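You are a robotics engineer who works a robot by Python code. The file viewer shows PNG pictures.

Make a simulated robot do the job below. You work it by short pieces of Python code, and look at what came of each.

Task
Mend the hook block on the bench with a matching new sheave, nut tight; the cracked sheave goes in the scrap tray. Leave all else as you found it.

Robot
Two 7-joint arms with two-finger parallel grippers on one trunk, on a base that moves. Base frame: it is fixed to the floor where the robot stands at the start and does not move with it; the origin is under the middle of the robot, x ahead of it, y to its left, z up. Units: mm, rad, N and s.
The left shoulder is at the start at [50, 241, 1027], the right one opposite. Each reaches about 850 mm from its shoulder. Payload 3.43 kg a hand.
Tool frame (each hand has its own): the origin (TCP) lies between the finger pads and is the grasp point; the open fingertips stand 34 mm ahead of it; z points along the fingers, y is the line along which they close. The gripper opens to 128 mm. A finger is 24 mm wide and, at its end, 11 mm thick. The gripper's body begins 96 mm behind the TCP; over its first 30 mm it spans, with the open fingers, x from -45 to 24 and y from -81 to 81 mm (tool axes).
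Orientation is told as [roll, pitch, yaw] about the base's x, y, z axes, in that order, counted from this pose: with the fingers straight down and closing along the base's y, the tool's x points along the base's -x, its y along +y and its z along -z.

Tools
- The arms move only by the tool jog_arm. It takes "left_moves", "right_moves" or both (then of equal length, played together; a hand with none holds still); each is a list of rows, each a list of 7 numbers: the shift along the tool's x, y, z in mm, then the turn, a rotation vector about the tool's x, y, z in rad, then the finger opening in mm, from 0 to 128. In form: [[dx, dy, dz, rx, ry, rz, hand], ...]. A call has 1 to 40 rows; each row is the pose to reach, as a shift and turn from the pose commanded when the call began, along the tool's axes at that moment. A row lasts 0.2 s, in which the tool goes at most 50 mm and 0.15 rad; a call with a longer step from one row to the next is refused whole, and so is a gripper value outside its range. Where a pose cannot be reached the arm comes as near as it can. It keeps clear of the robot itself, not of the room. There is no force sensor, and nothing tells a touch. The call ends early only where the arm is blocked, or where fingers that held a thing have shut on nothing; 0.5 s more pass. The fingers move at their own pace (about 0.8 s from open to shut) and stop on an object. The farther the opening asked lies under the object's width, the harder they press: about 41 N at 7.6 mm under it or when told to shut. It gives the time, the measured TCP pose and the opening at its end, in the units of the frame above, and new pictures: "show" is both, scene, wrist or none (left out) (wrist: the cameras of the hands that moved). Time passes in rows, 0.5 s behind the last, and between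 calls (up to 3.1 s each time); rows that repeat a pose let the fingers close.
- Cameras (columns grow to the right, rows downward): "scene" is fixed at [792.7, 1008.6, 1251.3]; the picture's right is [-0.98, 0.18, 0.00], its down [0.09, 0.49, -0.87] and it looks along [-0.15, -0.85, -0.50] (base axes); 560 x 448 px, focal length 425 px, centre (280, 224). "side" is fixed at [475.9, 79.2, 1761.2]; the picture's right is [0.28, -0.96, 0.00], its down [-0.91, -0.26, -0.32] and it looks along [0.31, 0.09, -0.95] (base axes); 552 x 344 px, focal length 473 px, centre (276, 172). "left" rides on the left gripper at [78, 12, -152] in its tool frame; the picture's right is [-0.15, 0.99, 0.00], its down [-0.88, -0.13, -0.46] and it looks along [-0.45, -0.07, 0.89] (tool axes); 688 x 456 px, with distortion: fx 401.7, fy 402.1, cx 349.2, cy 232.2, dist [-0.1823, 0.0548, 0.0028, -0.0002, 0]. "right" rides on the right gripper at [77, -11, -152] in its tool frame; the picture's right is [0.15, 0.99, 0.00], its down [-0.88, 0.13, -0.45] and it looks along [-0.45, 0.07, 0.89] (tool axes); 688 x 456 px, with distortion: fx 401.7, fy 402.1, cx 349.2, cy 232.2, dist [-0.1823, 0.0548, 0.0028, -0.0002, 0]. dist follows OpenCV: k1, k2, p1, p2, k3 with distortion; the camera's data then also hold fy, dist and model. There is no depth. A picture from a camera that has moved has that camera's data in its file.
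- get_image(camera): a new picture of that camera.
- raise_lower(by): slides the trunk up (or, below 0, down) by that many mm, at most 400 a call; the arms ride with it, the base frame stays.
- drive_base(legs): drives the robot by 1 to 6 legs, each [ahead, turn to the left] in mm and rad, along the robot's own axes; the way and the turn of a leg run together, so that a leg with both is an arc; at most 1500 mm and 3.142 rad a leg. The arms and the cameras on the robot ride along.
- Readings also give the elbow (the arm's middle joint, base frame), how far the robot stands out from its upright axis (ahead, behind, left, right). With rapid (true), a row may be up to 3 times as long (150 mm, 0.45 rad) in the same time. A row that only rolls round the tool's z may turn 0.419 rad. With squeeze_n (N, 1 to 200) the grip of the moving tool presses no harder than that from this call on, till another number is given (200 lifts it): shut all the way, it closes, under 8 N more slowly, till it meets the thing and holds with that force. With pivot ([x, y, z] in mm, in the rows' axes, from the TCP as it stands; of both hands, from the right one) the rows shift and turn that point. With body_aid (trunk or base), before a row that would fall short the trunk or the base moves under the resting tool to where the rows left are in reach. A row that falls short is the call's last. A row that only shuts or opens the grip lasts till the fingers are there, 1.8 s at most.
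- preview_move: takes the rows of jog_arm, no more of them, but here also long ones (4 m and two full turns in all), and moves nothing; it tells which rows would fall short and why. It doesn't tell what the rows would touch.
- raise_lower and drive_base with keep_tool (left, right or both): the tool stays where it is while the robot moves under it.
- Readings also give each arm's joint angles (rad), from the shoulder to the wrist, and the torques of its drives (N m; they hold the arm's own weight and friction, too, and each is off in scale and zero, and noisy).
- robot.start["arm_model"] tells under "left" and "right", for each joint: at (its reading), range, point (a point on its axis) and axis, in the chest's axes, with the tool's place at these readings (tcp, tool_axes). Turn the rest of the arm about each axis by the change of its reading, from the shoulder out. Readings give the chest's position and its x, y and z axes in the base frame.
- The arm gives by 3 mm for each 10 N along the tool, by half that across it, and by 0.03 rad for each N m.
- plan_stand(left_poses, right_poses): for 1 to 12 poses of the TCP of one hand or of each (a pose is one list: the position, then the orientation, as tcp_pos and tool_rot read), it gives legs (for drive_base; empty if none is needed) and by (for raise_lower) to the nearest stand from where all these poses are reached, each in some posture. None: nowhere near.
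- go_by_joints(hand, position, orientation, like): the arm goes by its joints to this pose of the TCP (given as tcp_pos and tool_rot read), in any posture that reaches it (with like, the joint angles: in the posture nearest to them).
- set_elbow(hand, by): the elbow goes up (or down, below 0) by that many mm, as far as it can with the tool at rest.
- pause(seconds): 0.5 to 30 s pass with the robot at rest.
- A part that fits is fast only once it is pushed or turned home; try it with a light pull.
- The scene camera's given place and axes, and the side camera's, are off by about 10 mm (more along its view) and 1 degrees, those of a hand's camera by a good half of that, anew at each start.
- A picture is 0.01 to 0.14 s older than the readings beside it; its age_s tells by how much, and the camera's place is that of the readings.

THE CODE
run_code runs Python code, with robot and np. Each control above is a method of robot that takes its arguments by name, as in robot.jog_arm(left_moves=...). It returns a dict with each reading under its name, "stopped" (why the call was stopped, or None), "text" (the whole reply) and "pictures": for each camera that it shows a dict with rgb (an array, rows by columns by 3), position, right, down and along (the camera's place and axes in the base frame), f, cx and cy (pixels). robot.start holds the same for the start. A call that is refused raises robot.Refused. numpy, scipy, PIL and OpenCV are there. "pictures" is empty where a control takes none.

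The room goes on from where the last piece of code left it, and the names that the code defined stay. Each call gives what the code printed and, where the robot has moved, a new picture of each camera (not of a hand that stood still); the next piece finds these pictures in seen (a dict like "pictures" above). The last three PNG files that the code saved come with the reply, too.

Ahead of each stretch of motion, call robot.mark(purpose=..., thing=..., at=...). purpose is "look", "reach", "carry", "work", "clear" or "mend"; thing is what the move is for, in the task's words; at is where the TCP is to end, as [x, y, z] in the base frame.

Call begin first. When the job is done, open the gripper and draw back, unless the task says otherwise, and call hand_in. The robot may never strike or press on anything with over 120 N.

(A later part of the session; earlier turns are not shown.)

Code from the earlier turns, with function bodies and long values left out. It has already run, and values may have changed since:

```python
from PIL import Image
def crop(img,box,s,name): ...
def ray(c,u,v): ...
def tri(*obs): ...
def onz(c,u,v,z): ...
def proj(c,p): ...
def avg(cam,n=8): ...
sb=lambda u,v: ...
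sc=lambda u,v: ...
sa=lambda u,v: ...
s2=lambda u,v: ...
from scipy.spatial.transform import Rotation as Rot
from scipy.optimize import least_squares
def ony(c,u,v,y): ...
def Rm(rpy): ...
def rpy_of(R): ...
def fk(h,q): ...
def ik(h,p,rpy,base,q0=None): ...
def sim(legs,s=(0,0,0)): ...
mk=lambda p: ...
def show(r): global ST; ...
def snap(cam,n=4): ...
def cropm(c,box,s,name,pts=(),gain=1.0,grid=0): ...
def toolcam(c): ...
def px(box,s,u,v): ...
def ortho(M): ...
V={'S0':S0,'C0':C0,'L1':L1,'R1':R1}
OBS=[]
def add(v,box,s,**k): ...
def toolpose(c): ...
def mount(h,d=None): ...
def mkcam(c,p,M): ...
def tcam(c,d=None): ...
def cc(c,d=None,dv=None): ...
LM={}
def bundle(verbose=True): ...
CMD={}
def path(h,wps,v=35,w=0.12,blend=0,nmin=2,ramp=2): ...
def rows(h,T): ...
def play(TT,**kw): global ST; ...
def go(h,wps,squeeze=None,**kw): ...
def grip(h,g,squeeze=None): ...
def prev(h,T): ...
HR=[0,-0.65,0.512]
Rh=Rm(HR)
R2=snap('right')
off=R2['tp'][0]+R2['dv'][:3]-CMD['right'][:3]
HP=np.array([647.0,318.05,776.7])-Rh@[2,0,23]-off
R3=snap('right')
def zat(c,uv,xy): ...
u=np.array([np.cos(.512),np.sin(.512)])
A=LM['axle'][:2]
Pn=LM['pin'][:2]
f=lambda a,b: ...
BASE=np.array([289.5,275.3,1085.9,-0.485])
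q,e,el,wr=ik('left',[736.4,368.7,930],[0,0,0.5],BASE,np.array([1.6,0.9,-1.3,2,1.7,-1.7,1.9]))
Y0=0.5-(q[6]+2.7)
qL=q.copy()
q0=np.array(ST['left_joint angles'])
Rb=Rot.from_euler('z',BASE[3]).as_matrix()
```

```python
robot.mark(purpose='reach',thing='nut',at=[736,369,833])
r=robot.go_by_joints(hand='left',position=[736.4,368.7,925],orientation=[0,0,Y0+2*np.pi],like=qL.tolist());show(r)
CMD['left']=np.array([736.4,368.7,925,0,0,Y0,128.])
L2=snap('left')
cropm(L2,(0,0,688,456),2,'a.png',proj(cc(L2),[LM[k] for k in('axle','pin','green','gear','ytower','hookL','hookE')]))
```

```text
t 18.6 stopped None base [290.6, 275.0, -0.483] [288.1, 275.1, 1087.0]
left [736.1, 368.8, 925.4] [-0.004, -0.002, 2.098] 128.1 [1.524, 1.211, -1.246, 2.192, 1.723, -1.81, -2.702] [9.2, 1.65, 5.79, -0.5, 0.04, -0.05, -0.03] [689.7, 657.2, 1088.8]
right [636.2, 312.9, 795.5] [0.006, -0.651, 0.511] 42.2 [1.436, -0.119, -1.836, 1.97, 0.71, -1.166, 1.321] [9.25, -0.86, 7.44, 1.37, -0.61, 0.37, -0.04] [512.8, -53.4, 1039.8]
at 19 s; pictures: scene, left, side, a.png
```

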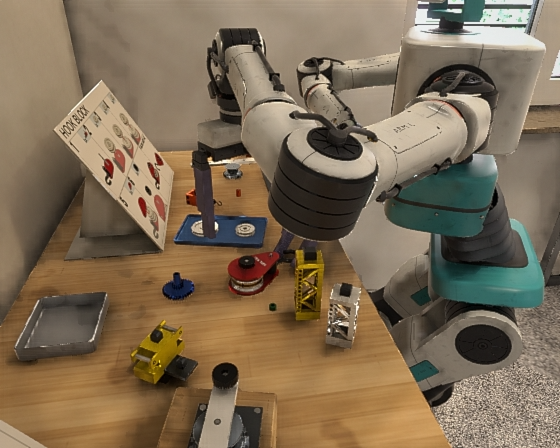

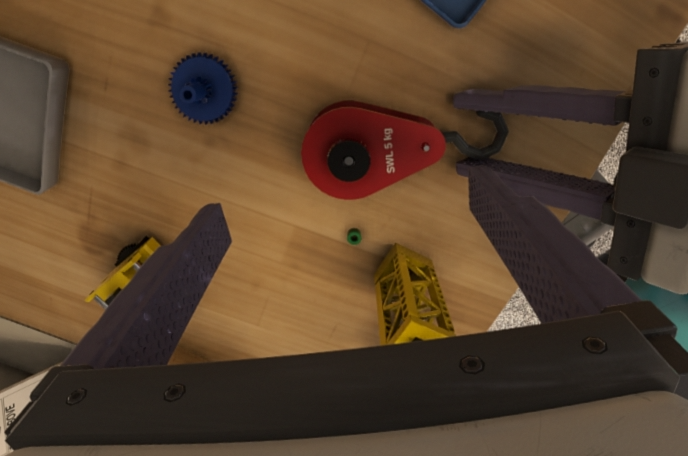

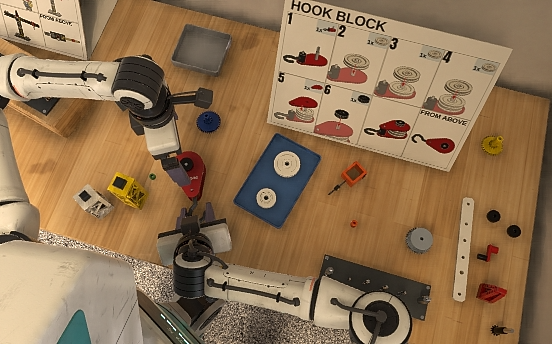

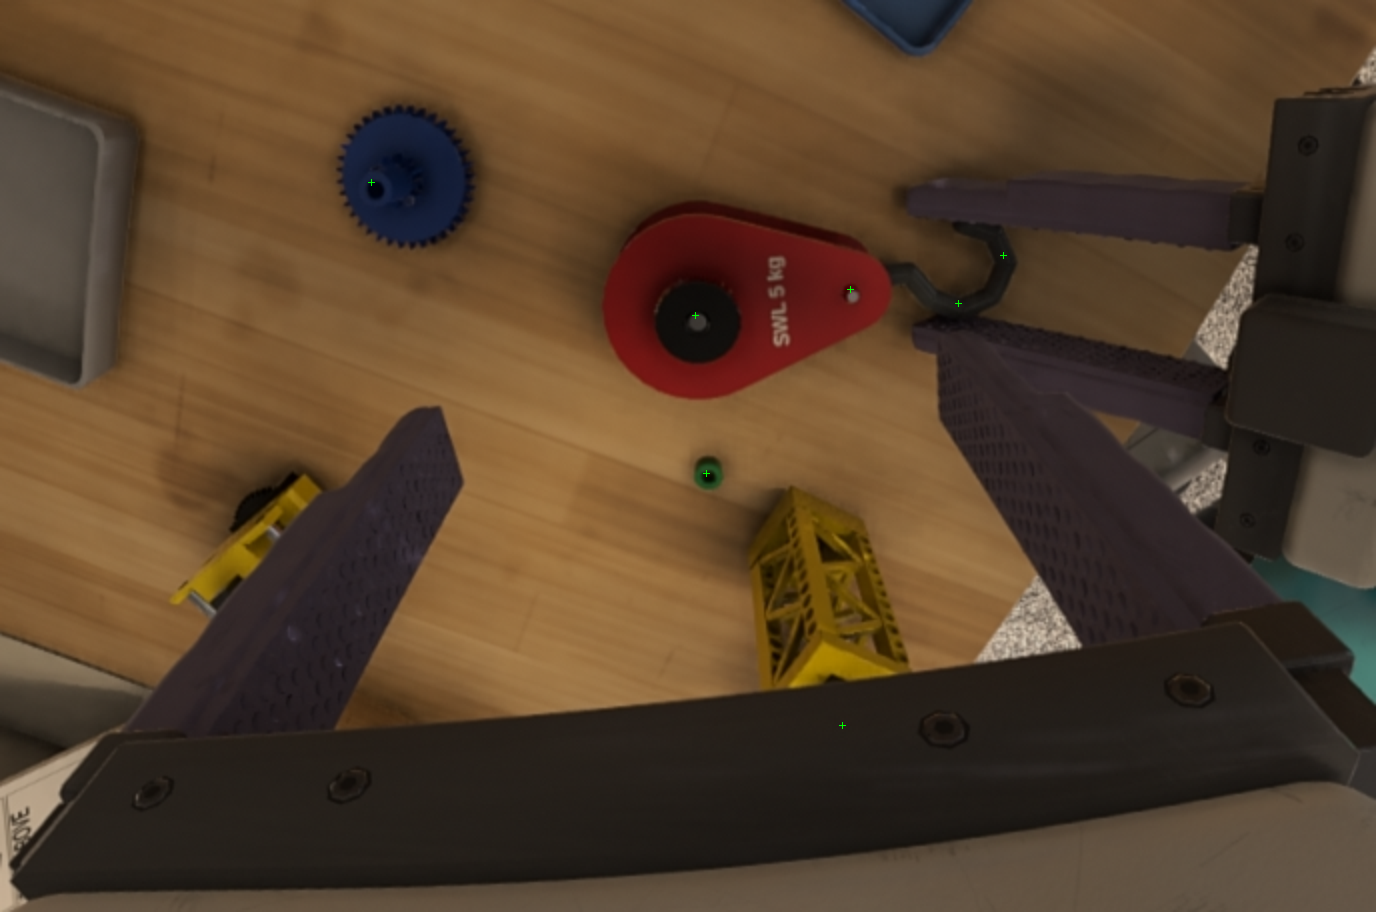

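```python
def tiles(c,pts,name='a.png',h=14,s=12,gain=1.8):
    T=[];B=[]
    for u,v in pts:
        b=(int(round(u))-h,int(round(v))-h,int(round(u))+h,int(round(v))+h);B.append(b);T.append(cropm(c,b,s,None,[(u,v)],gain))
    while len(T)%4: T.append(T[0]*0)
    Image.fromarray(np.vstack([np.hstack(T[i:i+4]) for i in range(0,len(T),4)])).save(name);return B
from scipy.ndimage import map_coordinates, gaussian_filter
def samp(c,uv):
    return np.stack([map_coordinates(c['rgb'][...,k],[uv[...,1],uv[...,0]],order=1,mode='nearest') for k in range(3)],-1)
def circ(cam,ctr,r,w=(1,1,1),sign=0,span=2.5,arcs=None,fixr=False,it=3,n=120):
    """fit a circle in a plane of constant z (of cam's frame); sign>0: brighter inside"""
    ctr=np.array(ctr,float);th=np.linspace(0,2*np.pi,n,endpoint=False) if arcs is None else np.concatenate([np.radians(np.arange(a,b,360/n)) for a,b in arcs])
    D=np.c_[np.cos(th),np.sin(th),0*th]
    for k in range(it):
        sp=span if k==0 else min(span,1.2);rr=r+np.arange(-sp,sp+.01,.05)
        Pt=ctr+D[:,None]*rr[None,:,None];I=samp(cam,proj(cam,Pt.reshape(-1,3))).reshape(len(th),len(rr),3)
        G=gaussian_filter(I,(0,5,0),order=(0,1,0),mode='nearest')
        g=np.linalg.norm(G,axis=2) if sign==0 else -sign*G@np.array(w,float)
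        j=g.argmax(1);E=Pt[np.arange(len(th)),j];st=g.max(1);ok=(st>0.3*np.percentile(st,75))&(j>0)&(j<len(rr)-1);E=E[ok]
        s=least_squares(lambda x:np.linalg.norm(E[:,:2]-x[:2],axis=1)-(r if fixr else x[2]),[*ctr[:2],r],loss='cauchy',f_scale=.15)
        ctr[:2]=s.x[:2];r=r if fixr else s.x[2]
    return ctr,r,float(np.median(abs(s.fun))),proj(cam,E)
c=cc(L2);out=[]
for n,uv,r,sg,sp in[('axle',(349,161),3,1,1.5),('pin',(426,148),2,1,1),('green',(354,237.5),3.3,-1,1.5),('gear',(187,94),2.7,-1,1.2)]:
    a=circ(c,onz(c,*uv,LM[n][2]),r,w=(0,1,1),sign=sg,span=sp);out.append(proj(c,a[0]));print(n,a[:3],out[-1]);OBS.append(('L2',n,tuple(out[-1])))
V['L2']=L2
tiles(L2,out)
bundle()
a=circ(cc(L2),[*LM['axle'][:2],810.3],15,w=(1,0,0),sign=-1);print(a[:3]);cropm(L2,(290,90,460,210),7,'b.png',a[3],2)
print(L2['tp'][0]+L2['dv'][:3])
```

```text
axle (array([734.66201534, 370.40941195, 809.5       ]), np.float64(3.0259904961000483), 0.05144532669977475) [348.44150179 160.55924455]
pin (array([685.56641323, 343.17383293, 800.2       ]), np.float64(1.9515005112881338), 0.05216223302796241) [426.0287045  147.91207882]
green (array([699.41653592, 446.51450675, 766.5       ]), np.float64(3.03930332112728), 0.1477332360956991) [353.8427216  237.77715622]
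gear (array([858.85881094, 370.02200223, 794.2       ]), np.float64(3.185184331070023), 0.10129184006507108) [187.3249862  94.6082582]
axle [735.8 369.  809.6] [0.6 0.5 0.8]
big [810.  166.4 769.4] [0.9 0.6 1. ]
cab [877.8 547.2 827.5] [0.8 0.8 1.1]
gear [860.3 368.4 794.3] [0.7 0.6 0.9]
green [700.4 445.5 766.4] [0.6 0.6 0.9]
hookE [631.  309.  776.7] [0.6 0.5 0.9]
hookL [638.4 333.5 777.5] [0.6 0.6 0.8]
hooktip [654.7 303.2 776.3] [0.6 0.5 0.8]
pin [687.  341.5 800.5] [0.5 0.5 0.7]
scrapA [1084.8  497.8  781.4] [1.6 1.2 1.9]
scrapC [980.4 383.4 779.2] [1.2 1.1 1.6]
scrapD [980.6 499.  780.6] [1.3 1.  1.7]
signBL [896.3 237.8 761.7] [1.  1.1 1.5]
small [721.4 188.5 771.4] [0.7 0.5 0.9]
ytower [645.2 461.1 884. ] [0.6 0.7 1.3]
S0 {} [0.]
C0 {'scrapA': (0.9, 0.5), 'scrapD': (-1.3, -0.4)} [0.]
L1 {'scrapA': (0.3, 0.8), 'scrapC': (-0.6, -0.3), 'scrapD': (-0.2, -0.7)} [ 0.091  0.074  0.177  0.     0.    -0.   ]
R1 {} [ 0.048  0.641 -0.601 -0.001 -0.    -0.   ]
R2 {'big': (0.1, -0.8)} [-0.52  -0.078  0.023  0.001  0.001 -0.001]
R3 {'big': (-0.2, 0.6)} [-0.436  0.377  0.251 -0.002 -0.001  0.002]
L2 {} [ 1.035 -1.227  0.128 -0.    -0.    -0.   ]
left [[0.0, -0.2], [0.4, 0.4], [-0.1, 0.1], [-0.2, -0.1]]
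right [[0.1, 0.2], [-0.1, -0.3], [-0.3, 0.0], [0.0, 0.1]]
{'side': [-7.2842, 5.6539, -0.8598, -0.0056, -0.0075, 0.0007], 'scene': [-4.5904, -9.7921, -2.7253, -0.005, -0.001, -0.0131], 'left': [1.0454, 2.0056, -4.5182, 0.005, 0.0006, 0.001], 'right': [2.5339, -3.0385, 10.8418, -0.0065, -0.0046, -0.0108]} [11.42868773 33.24005338]
(array([735.68731074, 369.17630039, 810.3       ]), np.float64(14.897384990332041), 0.05361789264451655)
[737.48935861 368.37447258 924.94620533]
at 19 s; pictures: a.png, b.png
```

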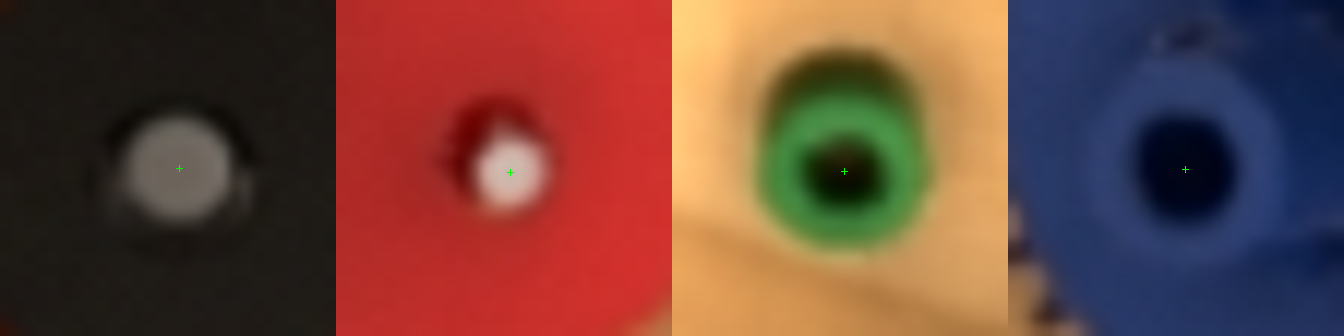

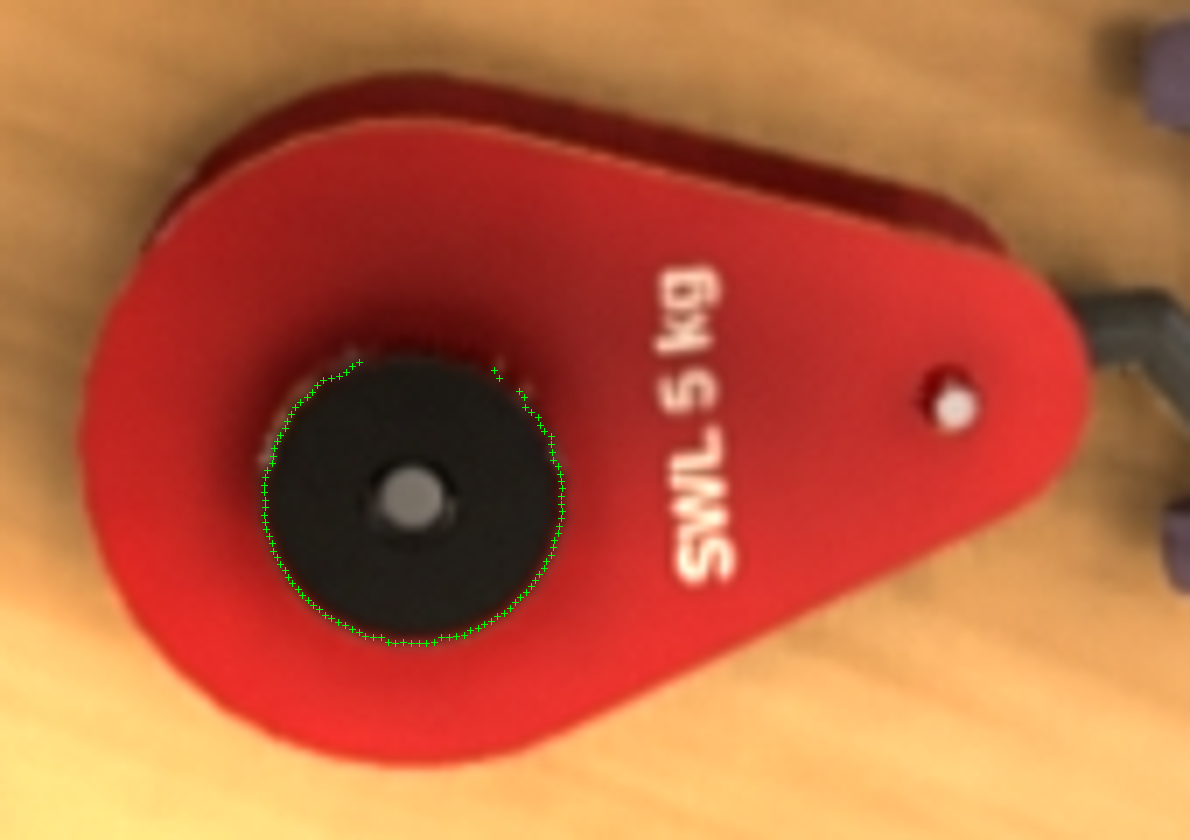

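```python
go('left',[[734.9,369.3,833,0,0,Y0,44]],v=25)
L3=snap('left');R4=snap('right')
def intool(c,z,r,xy=(0,0),**k):
    a=circ(tcam(c),[*xy,z],r,**k);print('in tool',a[0].round(2),'r',round(a[1],2),'res',round(a[2],3),len(a[3]));return a
a=intool(L3,22.7,15,w=(1,0,0),sign=-1,arcs=[(80,280)]);b=intool(L3,23.5,3,sign=1,span=2)
cropm(L3,(260,150,460,310),6,'a.png',np.vstack([a[3],b[3][::10]]),2)
cropm(R4,(270,260,420,390),8,'b.png',gain=1.5)
```

```text
left t 20.2 stop None pos [734.3, 369.9, 833.3] err [-0.6  0.6  0.3] rot err [-0.     0.002 -0.003] gap 44.4 
   q [1.316, 1.244, -1.349, 2.227, 1.496, -1.606, -2.723] tau [8.23, 3.0, 5.87, 1.0, -0.02, 0.13, -0.01] elbow [681.9, 666.5, 1062.2]
in tool [ 0.79  0.2  22.7 ] r 14.94 res 0.055 58
in tool [ 0.87  0.19 23.5 ] r 3.03 res 0.05 120
at 20 s; pictures: scene, left, side, a.png, b.png
```

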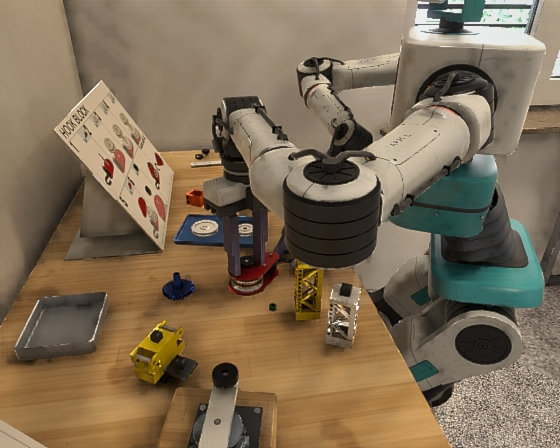

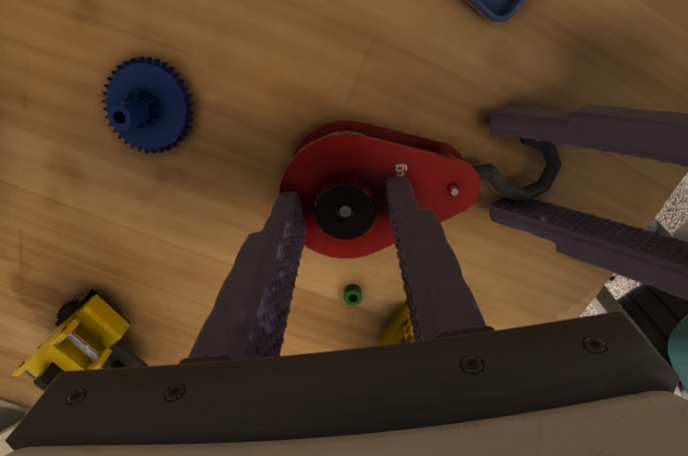

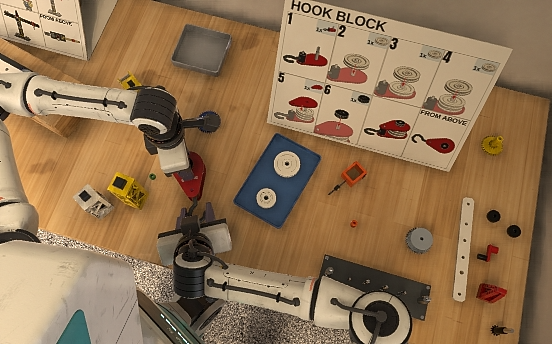

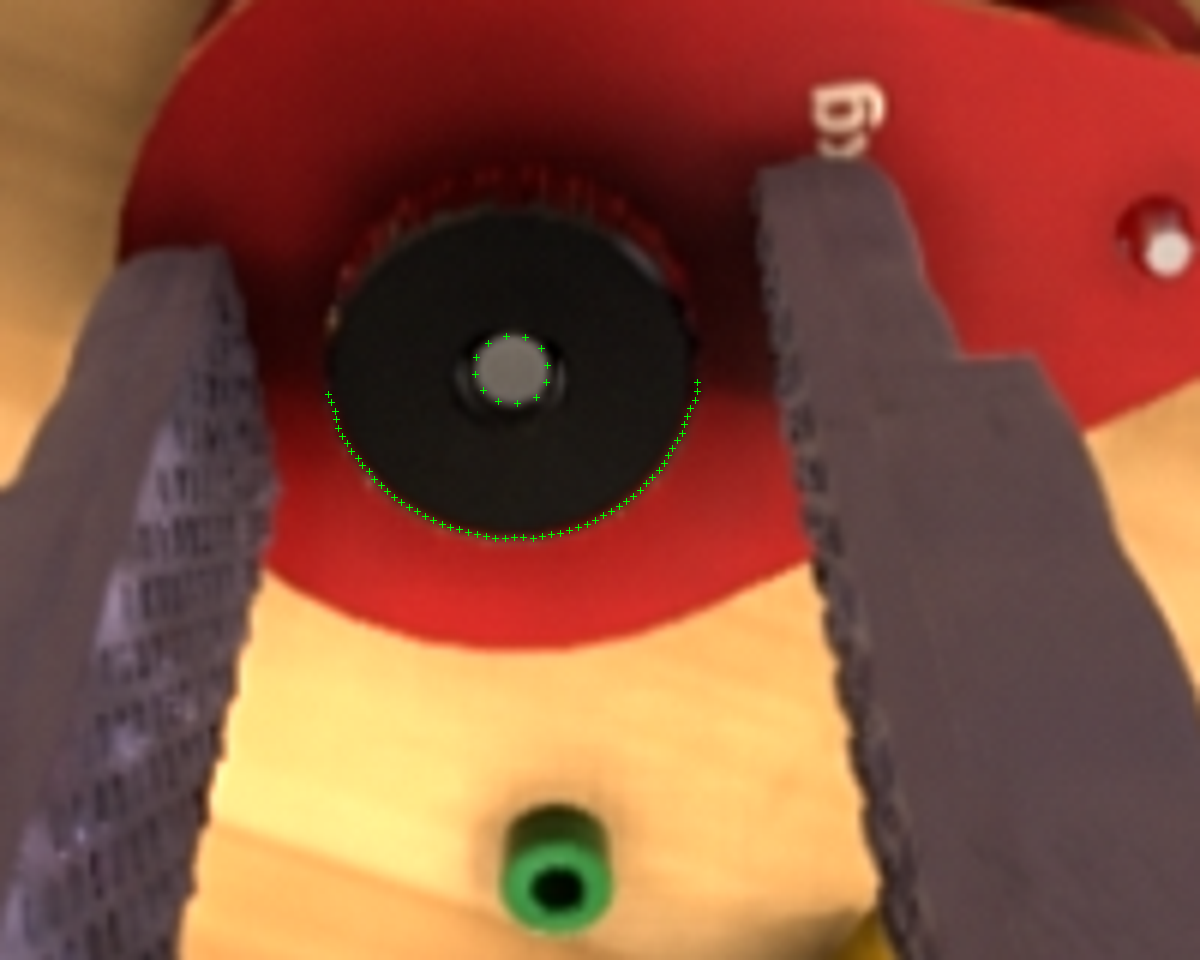

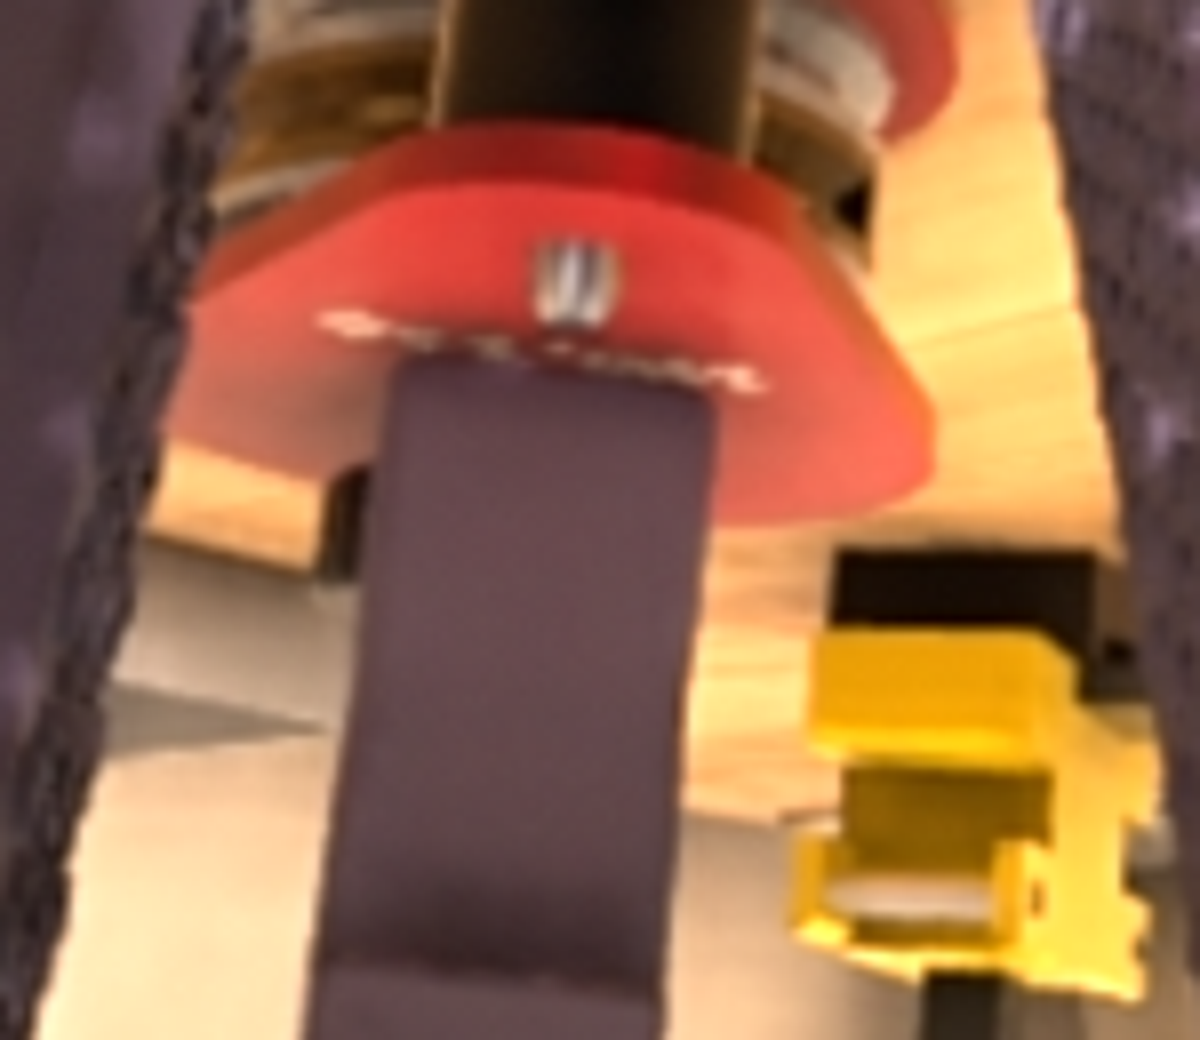

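```python
AX=np.array([735.1,368.55])
play({'left':np.array([[*AX,833,0,0,Y0,38],[*AX,833,0,0,Y0,0]])},squeeze_n=200)
L4=snap('left');R5=snap('right')
robot.mark(purpose='work',thing='nut',at=[735,369,833])
go('left',[[*AX,833,0,0,Y0+np.pi/2,0]],w=0.3)
L5=snap('left');R6=snap('right')
for c in(L4,L5):
    a=intool(c,22.7,15,w=(1,0,0),sign=-1,arcs=[(100,260)]);b=intool(c,23.5,3,sign=1,span=2)
Image.fromarray(np.hstack([cropm(c,(295,160,395,260),6,None,gain=3) for c in(L4,L5)])).save('a.png')
Image.fromarray(np.hstack([cropm(c,(280,260,400,370),6,None,gain=1.8) for c in(R3,R6)])).save('b.png')
```

```text
left t 21.3 stop None pos [734.3, 368.1, 834.2] err [-0.8 -0.4  1.2] rot err [ 0.001 -0.    -0.001] gap 28.4 
   q [1.316, 1.241, -1.349, 2.229, 1.496, -1.607, -2.719] tau [8.03, 2.3, 5.5, 0.82, 0.32, 0.13, -0.08] elbow [680.9, 664.6, 1060.4]
left t 23.1 stop None pos [735.2, 367.3, 834.4] err [ 0.1 -1.2  1.4] rot err [-0.003  0.005  0.   ] gap 28.4 
   q [1.307, 1.241, -1.337, 2.224, 1.499, -1.606, -1.152] tau [7.77, 4.25, 5.32, -0.85, -0.67, -0.27, 0.0] elbow [681.9, 664.5, 1061.2]
in tool [ 0.01 -0.44 22.7 ] r 14.92 res 0.053 54
in tool [ 0.09 -0.39 23.5 ] r 3.02 res 0.049 120
in tool [-0.17 -0.45 22.7 ] r 14.94 res 0.065 49
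in tool [ 0.18 -0.36 23.5 ] r 3.08 res 0.05 120
at 23 s; pictures: scene, left, side, a.png, b.png
```

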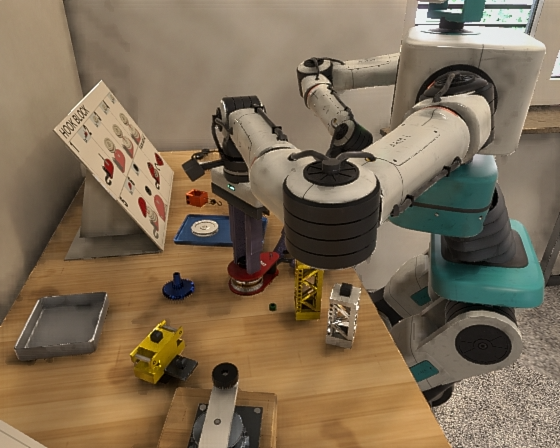

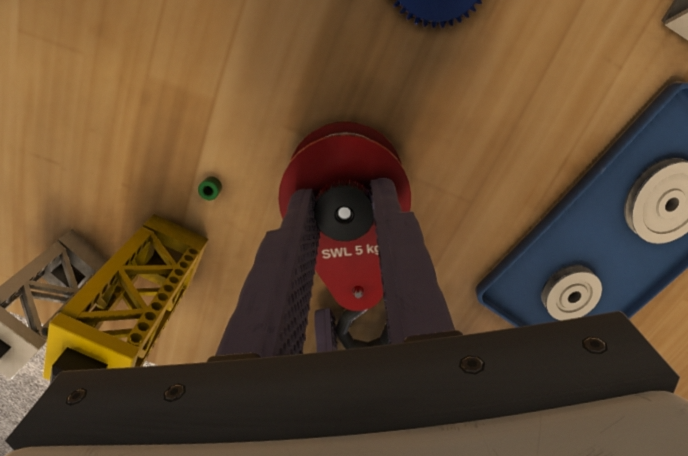

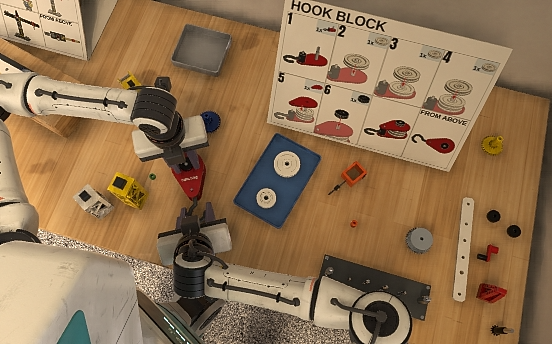

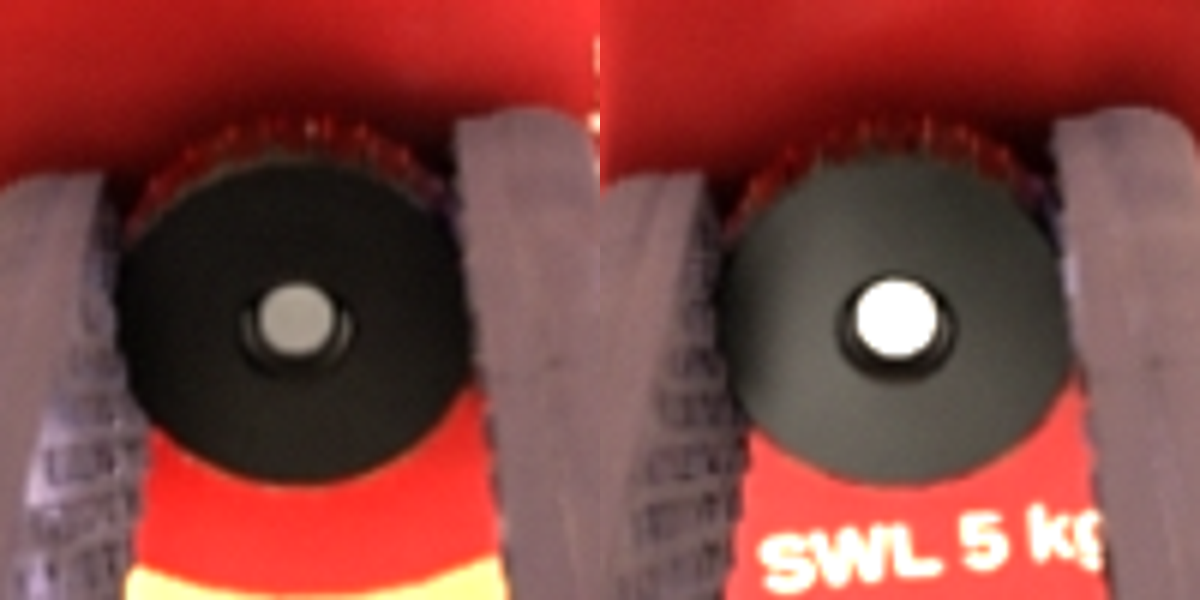

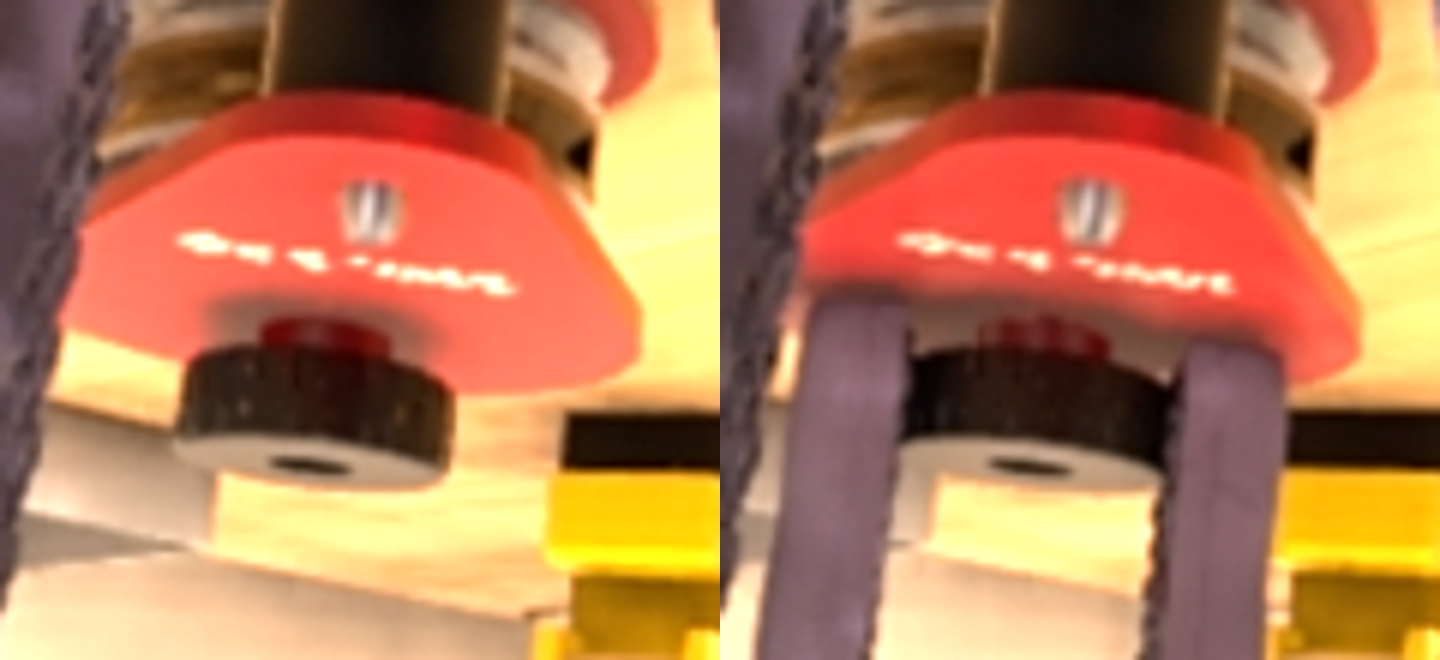

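```python
Y1=Y0+5.6
go('left',[[*AX,834.4,0,0,Y1,0]],w=0.14 if False else 0.38) if False else None
T=path('left',[[*AX,834.4,0,0,Y1,0]],w=0.38,ramp=1)
try: play({'left':T})
except robot.Refused as e: print('refused',e)
L6=snap('left');R7=snap('right')
a=intool(L6,22.7,15,w=(1,0,0),sign=-1,arcs=[(100,260)]);b=intool(L6,23.5,3,sign=1,span=2)
RC=cc(R3)
def prof(c,off=-15,lat=(-2,2),z0=790,z1=835):
    n=np.array([-u[1],u[0]]);zs=np.arange(z0,z1,.05);I=0
    for l in np.linspace(*lat,7):
        xy=LM['axle'][:2]+off*u+l*n;I=I+samp(c,proj(RC,np.c_[np.tile(xy,(len(zs),1)),zs]))/7
    g=gaussian_filter(I,(5,0),order=(1,0),mode='nearest').sum(1)*20
    from scipy.signal import find_peaks
    k,_=find_peaks(abs(g),height=12,distance=20);return [(round(float((zs[max(i-16,0):i+17]*g[max(i-16,0):i+17]).sum()/g[max(i-16,0):i+17].sum()),2),int(g[i])) for i in k]
for c in(R3,R6,R7): print(prof(c))
Image.fromarray(np.hstack([cropm(c,(295,160,395,260),6,None,gain=3) for c in(L4,L6)])).save('a.png')
Image.fromarray(np.hstack([cropm(c,(280,260,400,370),6,None,gain=1.8) for c in(R3,R7)])).save('b.png')
```

```text
left t 25.9 stop None pos [734.8, 368.1, 834.9] err [-0.3 -0.4  0.5] rot err [ 0.001 -0.    -0.   ] gap 28.4 
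   q [1.314, 1.241, -1.335, 2.229, 1.499, -1.614, 2.882] tau [7.99, 2.86, 6.03, 0.75, 0.08, 0.25, -0.13] elbow [682.4, 664.0, 1058.7]
in tool [ 0.37 -0.44 22.7 ] r 15.15 res 0.097 54
in tool [ 0.58 -0.29 23.5 ] r 2.98 res 0.051 120
[(791.1, 78), (793.14, -65), (798.15, -57), (801.31, -34), (811.04, 144), (813.06, -170), (814.63, 152), (816.03, 127), (818.49, 25), (821.11, -21), (824.74, -117), (826.82, 16), (829.01, 20), (832.45, 14)]
[(791.08, 75), (793.04, -67), (795.94, -23), (798.05, -31), (801.52, -37), (811.3, 154), (813.23, -170), (814.8, 159), (816.15, 89), (817.69, 47), (820.86, -19), (824.48, -119), (826.9, 20), (828.8, 19), (832.53, 16)]
[(791.01, -13), (791.09, 68), (793.14, -68), (796.0, -29), (802.44, -31), (807.96, 14), (812.03, 42), (814.13, -78), (815.76, 79), (817.16, 43), (818.13, 43), (824.96, -41)]
at 26 s; pictures: scene, left, side, a.png, b.png
```

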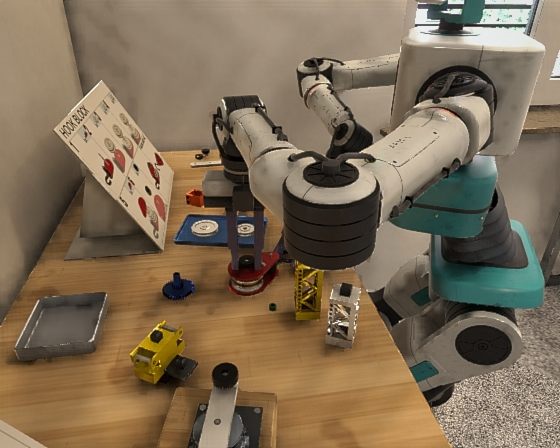

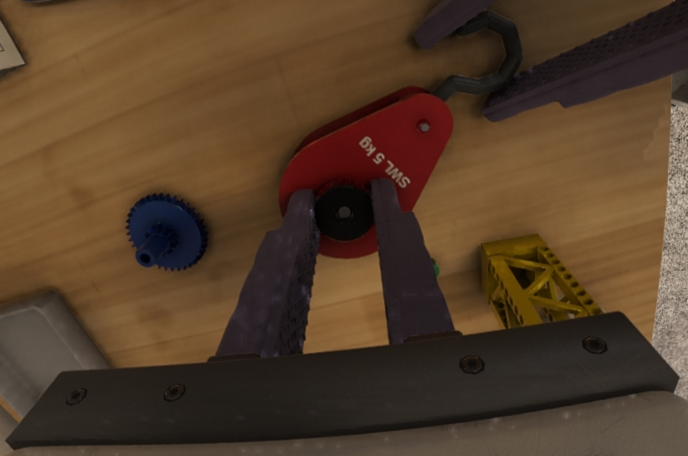

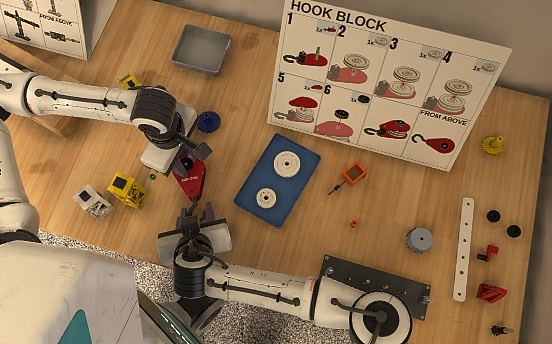

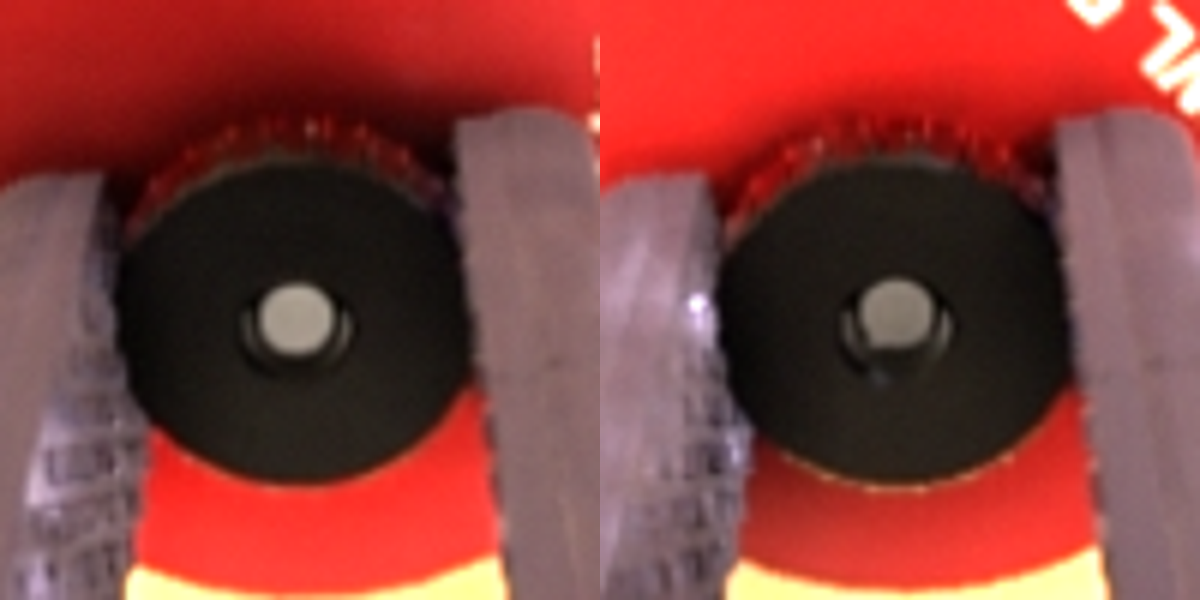

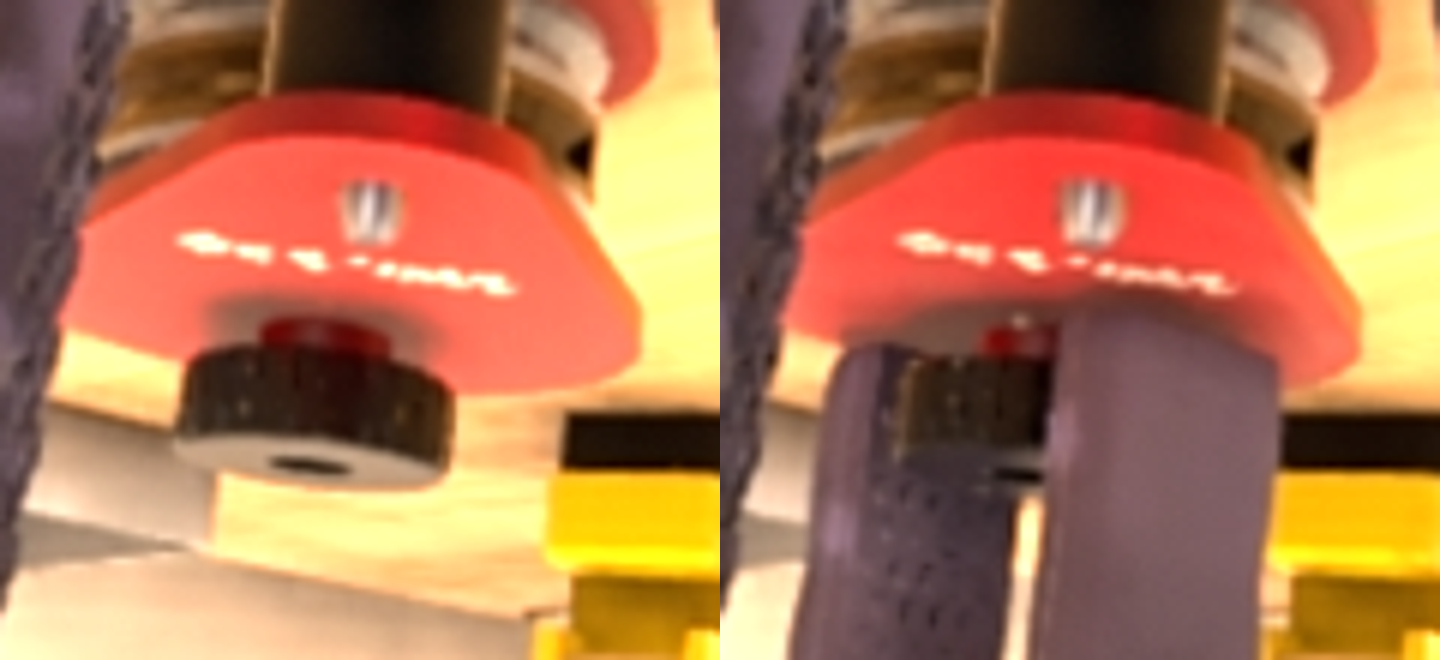

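```python
def rewind(y,z):
    grip('left',40)
    go('left',[[*AX,z,0,0,y,40]],w=0.41,ramp=1)
def stroke(y,z,extra=0,w=0.38):
    T=path('left',[[*AX,z,0,0,y,0]],w=w,ramp=1);T[-3:,2]+=extra*np.array([.3,.7,1]);play({'left':T})
def nutlook():
    global Ln,Rn
    Ln=snap('left');Rn=snap('right')
    try: a=intool(Ln,22.7,15,w=(1,0,0),sign=-1,arcs=[(100,260)],fixr=True)
    except Exception as e: print(e)
    print(prof(Rn,lat=(-3,0)))
    Image.fromarray(np.hstack([cropm(c,(295,160,395,260),6,None,gain=3) for c in(L4,Ln)])).save('a.png')
    Image.fromarray(np.hstack([cropm(c,(280,260,400,370),6,None,gain=1.8) for c in(R3,Rn)])).save('b.png')
rewind(Y0,834.1);grip('left',0,squeeze=25);stroke(Y1,835.2,extra=1.2);nutlook()
```

```text
left t 26.7 stop None pos [734.8, 368.0, 834.9] err [-0.3 -0.6  0.5] rot err [ 0.001 -0.    -0.   ] gap 40.3 
   q [1.312, 1.243, -1.335, 2.229, 1.499, -1.614, 2.882] tau [8.22, 2.85, 5.59, 0.45, 0.04, 0.06, -0.09] elbow [682.4, 664.0, 1058.7]
left t 30.3 stop None pos [735.0, 370.0, 833.5] err [-0.1  1.4 -0.6] rot err [ 0.001 -0.    -0.   ] gap 40.3 
   q [1.325, 1.244, -1.354, 2.231, 1.496, -1.606, -2.717] tau [8.44, 2.78, 5.73, 0.56, -0.05, 0.09, -0.11] elbow [683.2, 666.1, 1059.3]
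left t 31.2 stop None pos [734.5, 369.6, 833.5] err [-0.6  1.1 -0.6] rot err [ 0.001  0.001 -0.001] gap 28.5 
   q [1.325, 1.244, -1.354, 2.231, 1.497, -1.604, -2.719] tau [8.34, 2.96, 5.92, 0.12, -0.26, -0.12, -0.05] elbow [683.2, 666.1, 1059.3]
left t 34.9 stop None pos [734.6, 368.1, 835.5] err [-0.5 -0.4 -0.9] rot err [ 0.002 -0.001 -0.004] gap 28.4 
   q [1.311, 1.239, -1.332, 2.229, 1.499, -1.618, 2.88] tau [8.82, 2.68, 6.41, 0.25, 0.09, 0.02, -0.1] elbow [683.0, 666.1, 1059.5]
in tool [-0.23 -0.48 22.7 ] r 15 res 0.149 53
[(791.41, 64), (793.46, -113), (796.24, -25), (798.95, 12), (800.49, -12), (803.72, -64), (813.22, 59), (815.32, -86), (816.88, 85), (818.94, 31), (823.17, 14), (825.0, -35), (832.62, 15)]
at 35 s; pictures: scene, side, a.png, b.png
```

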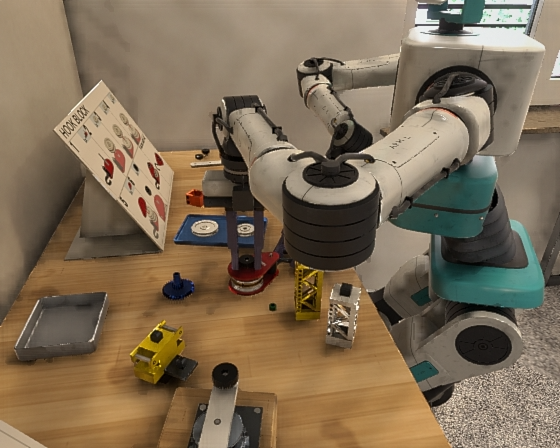

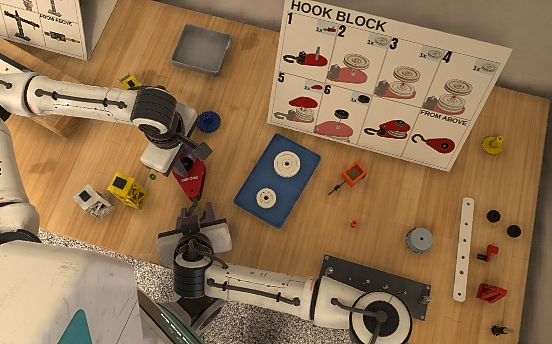

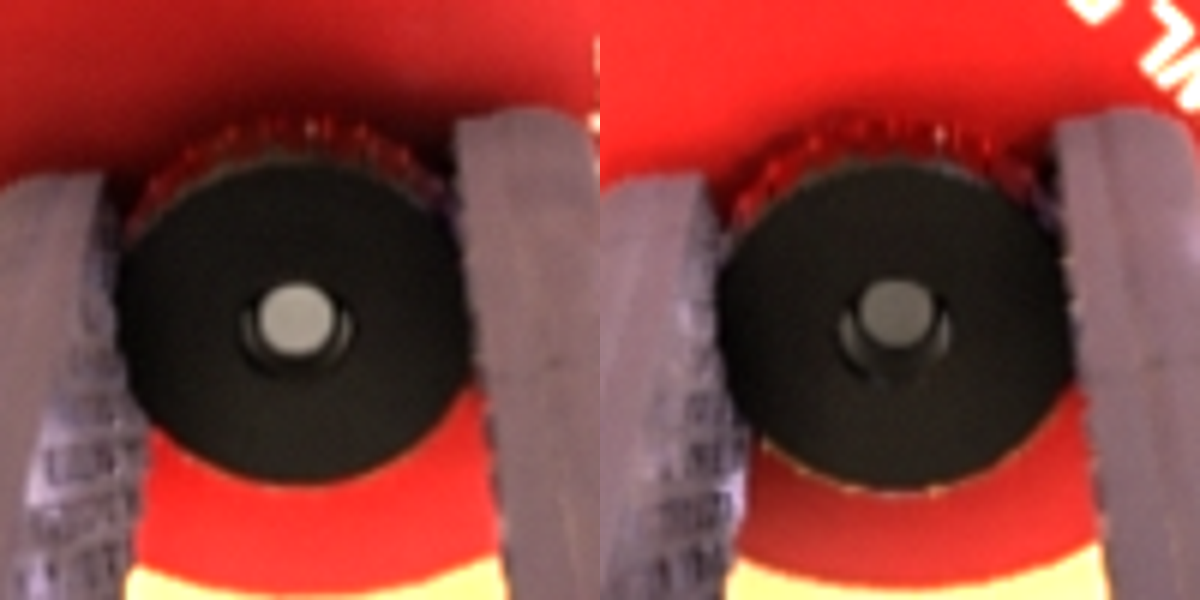

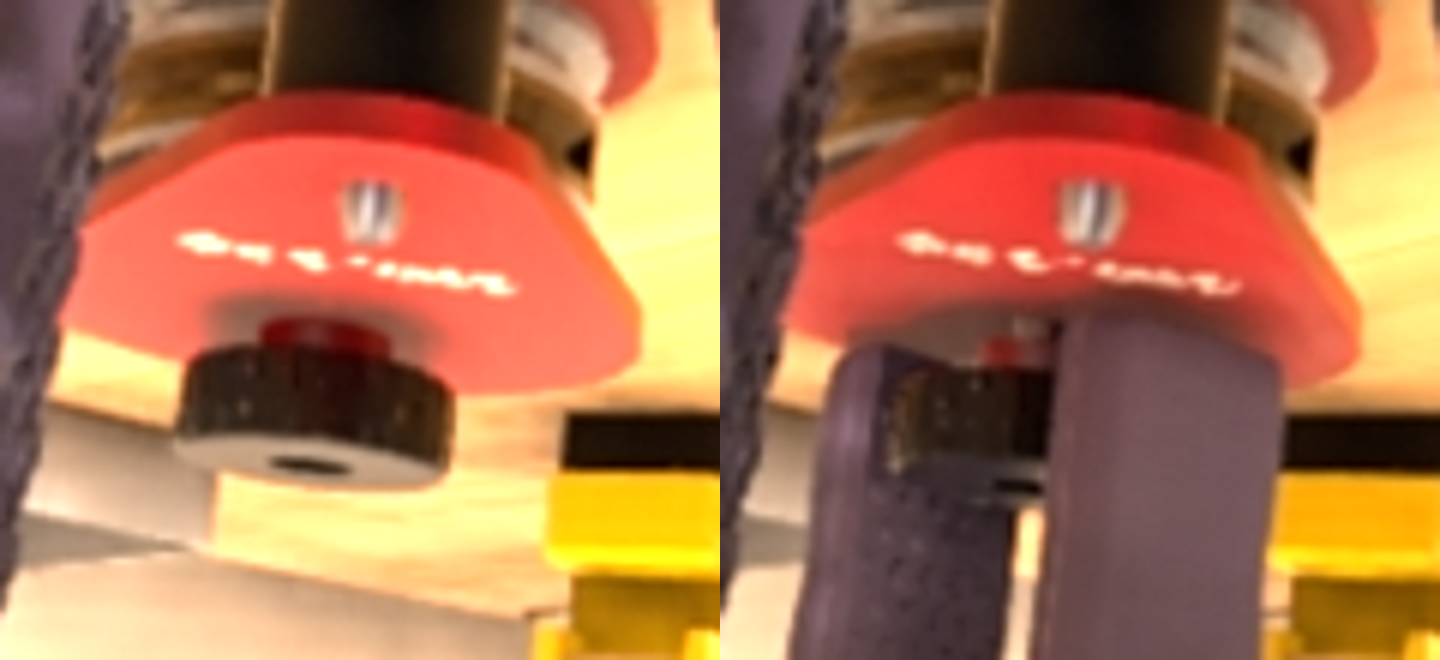

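```python
print(prof(R7,lat=(-3,0)))
go('left',[[*AX,838.4,0,0,Y1,0]],nmin=2);nutlook()
```

```text
[(791.27, 87), (793.37, -128), (796.17, -33), (799.36, -18), (802.47, -53), (812.13, 57), (814.18, -92), (815.74, 93), (818.4, 38), (823.13, 18), (824.93, -31)]
left t 35.6 stop None pos [734.9, 369.1, 835.3] err [-0.2  0.6 -3.1] rot err [ 0.004 -0.007 -0.002] gap 28.4 
   q [1.312, 1.239, -1.33, 2.232, 1.497, -1.623, 2.883] tau [10.63, 3.64, 7.57, 0.68, 0.15, -0.13, -0.12] elbow [683.0, 666.1, 1059.5]
in tool [-0.25 -0.54 22.7 ] r 15 res 0.107 53
[(791.7, 98), (793.32, -120), (796.26, -28), (798.34, -19), (801.33, 21), (804.06, -64), (813.54, 67), (815.62, -94), (817.2, 113), (818.79, 16), (822.64, 12), (824.29, -24)]
at 36 s; pictures: scene, side, a.png, b.png
```

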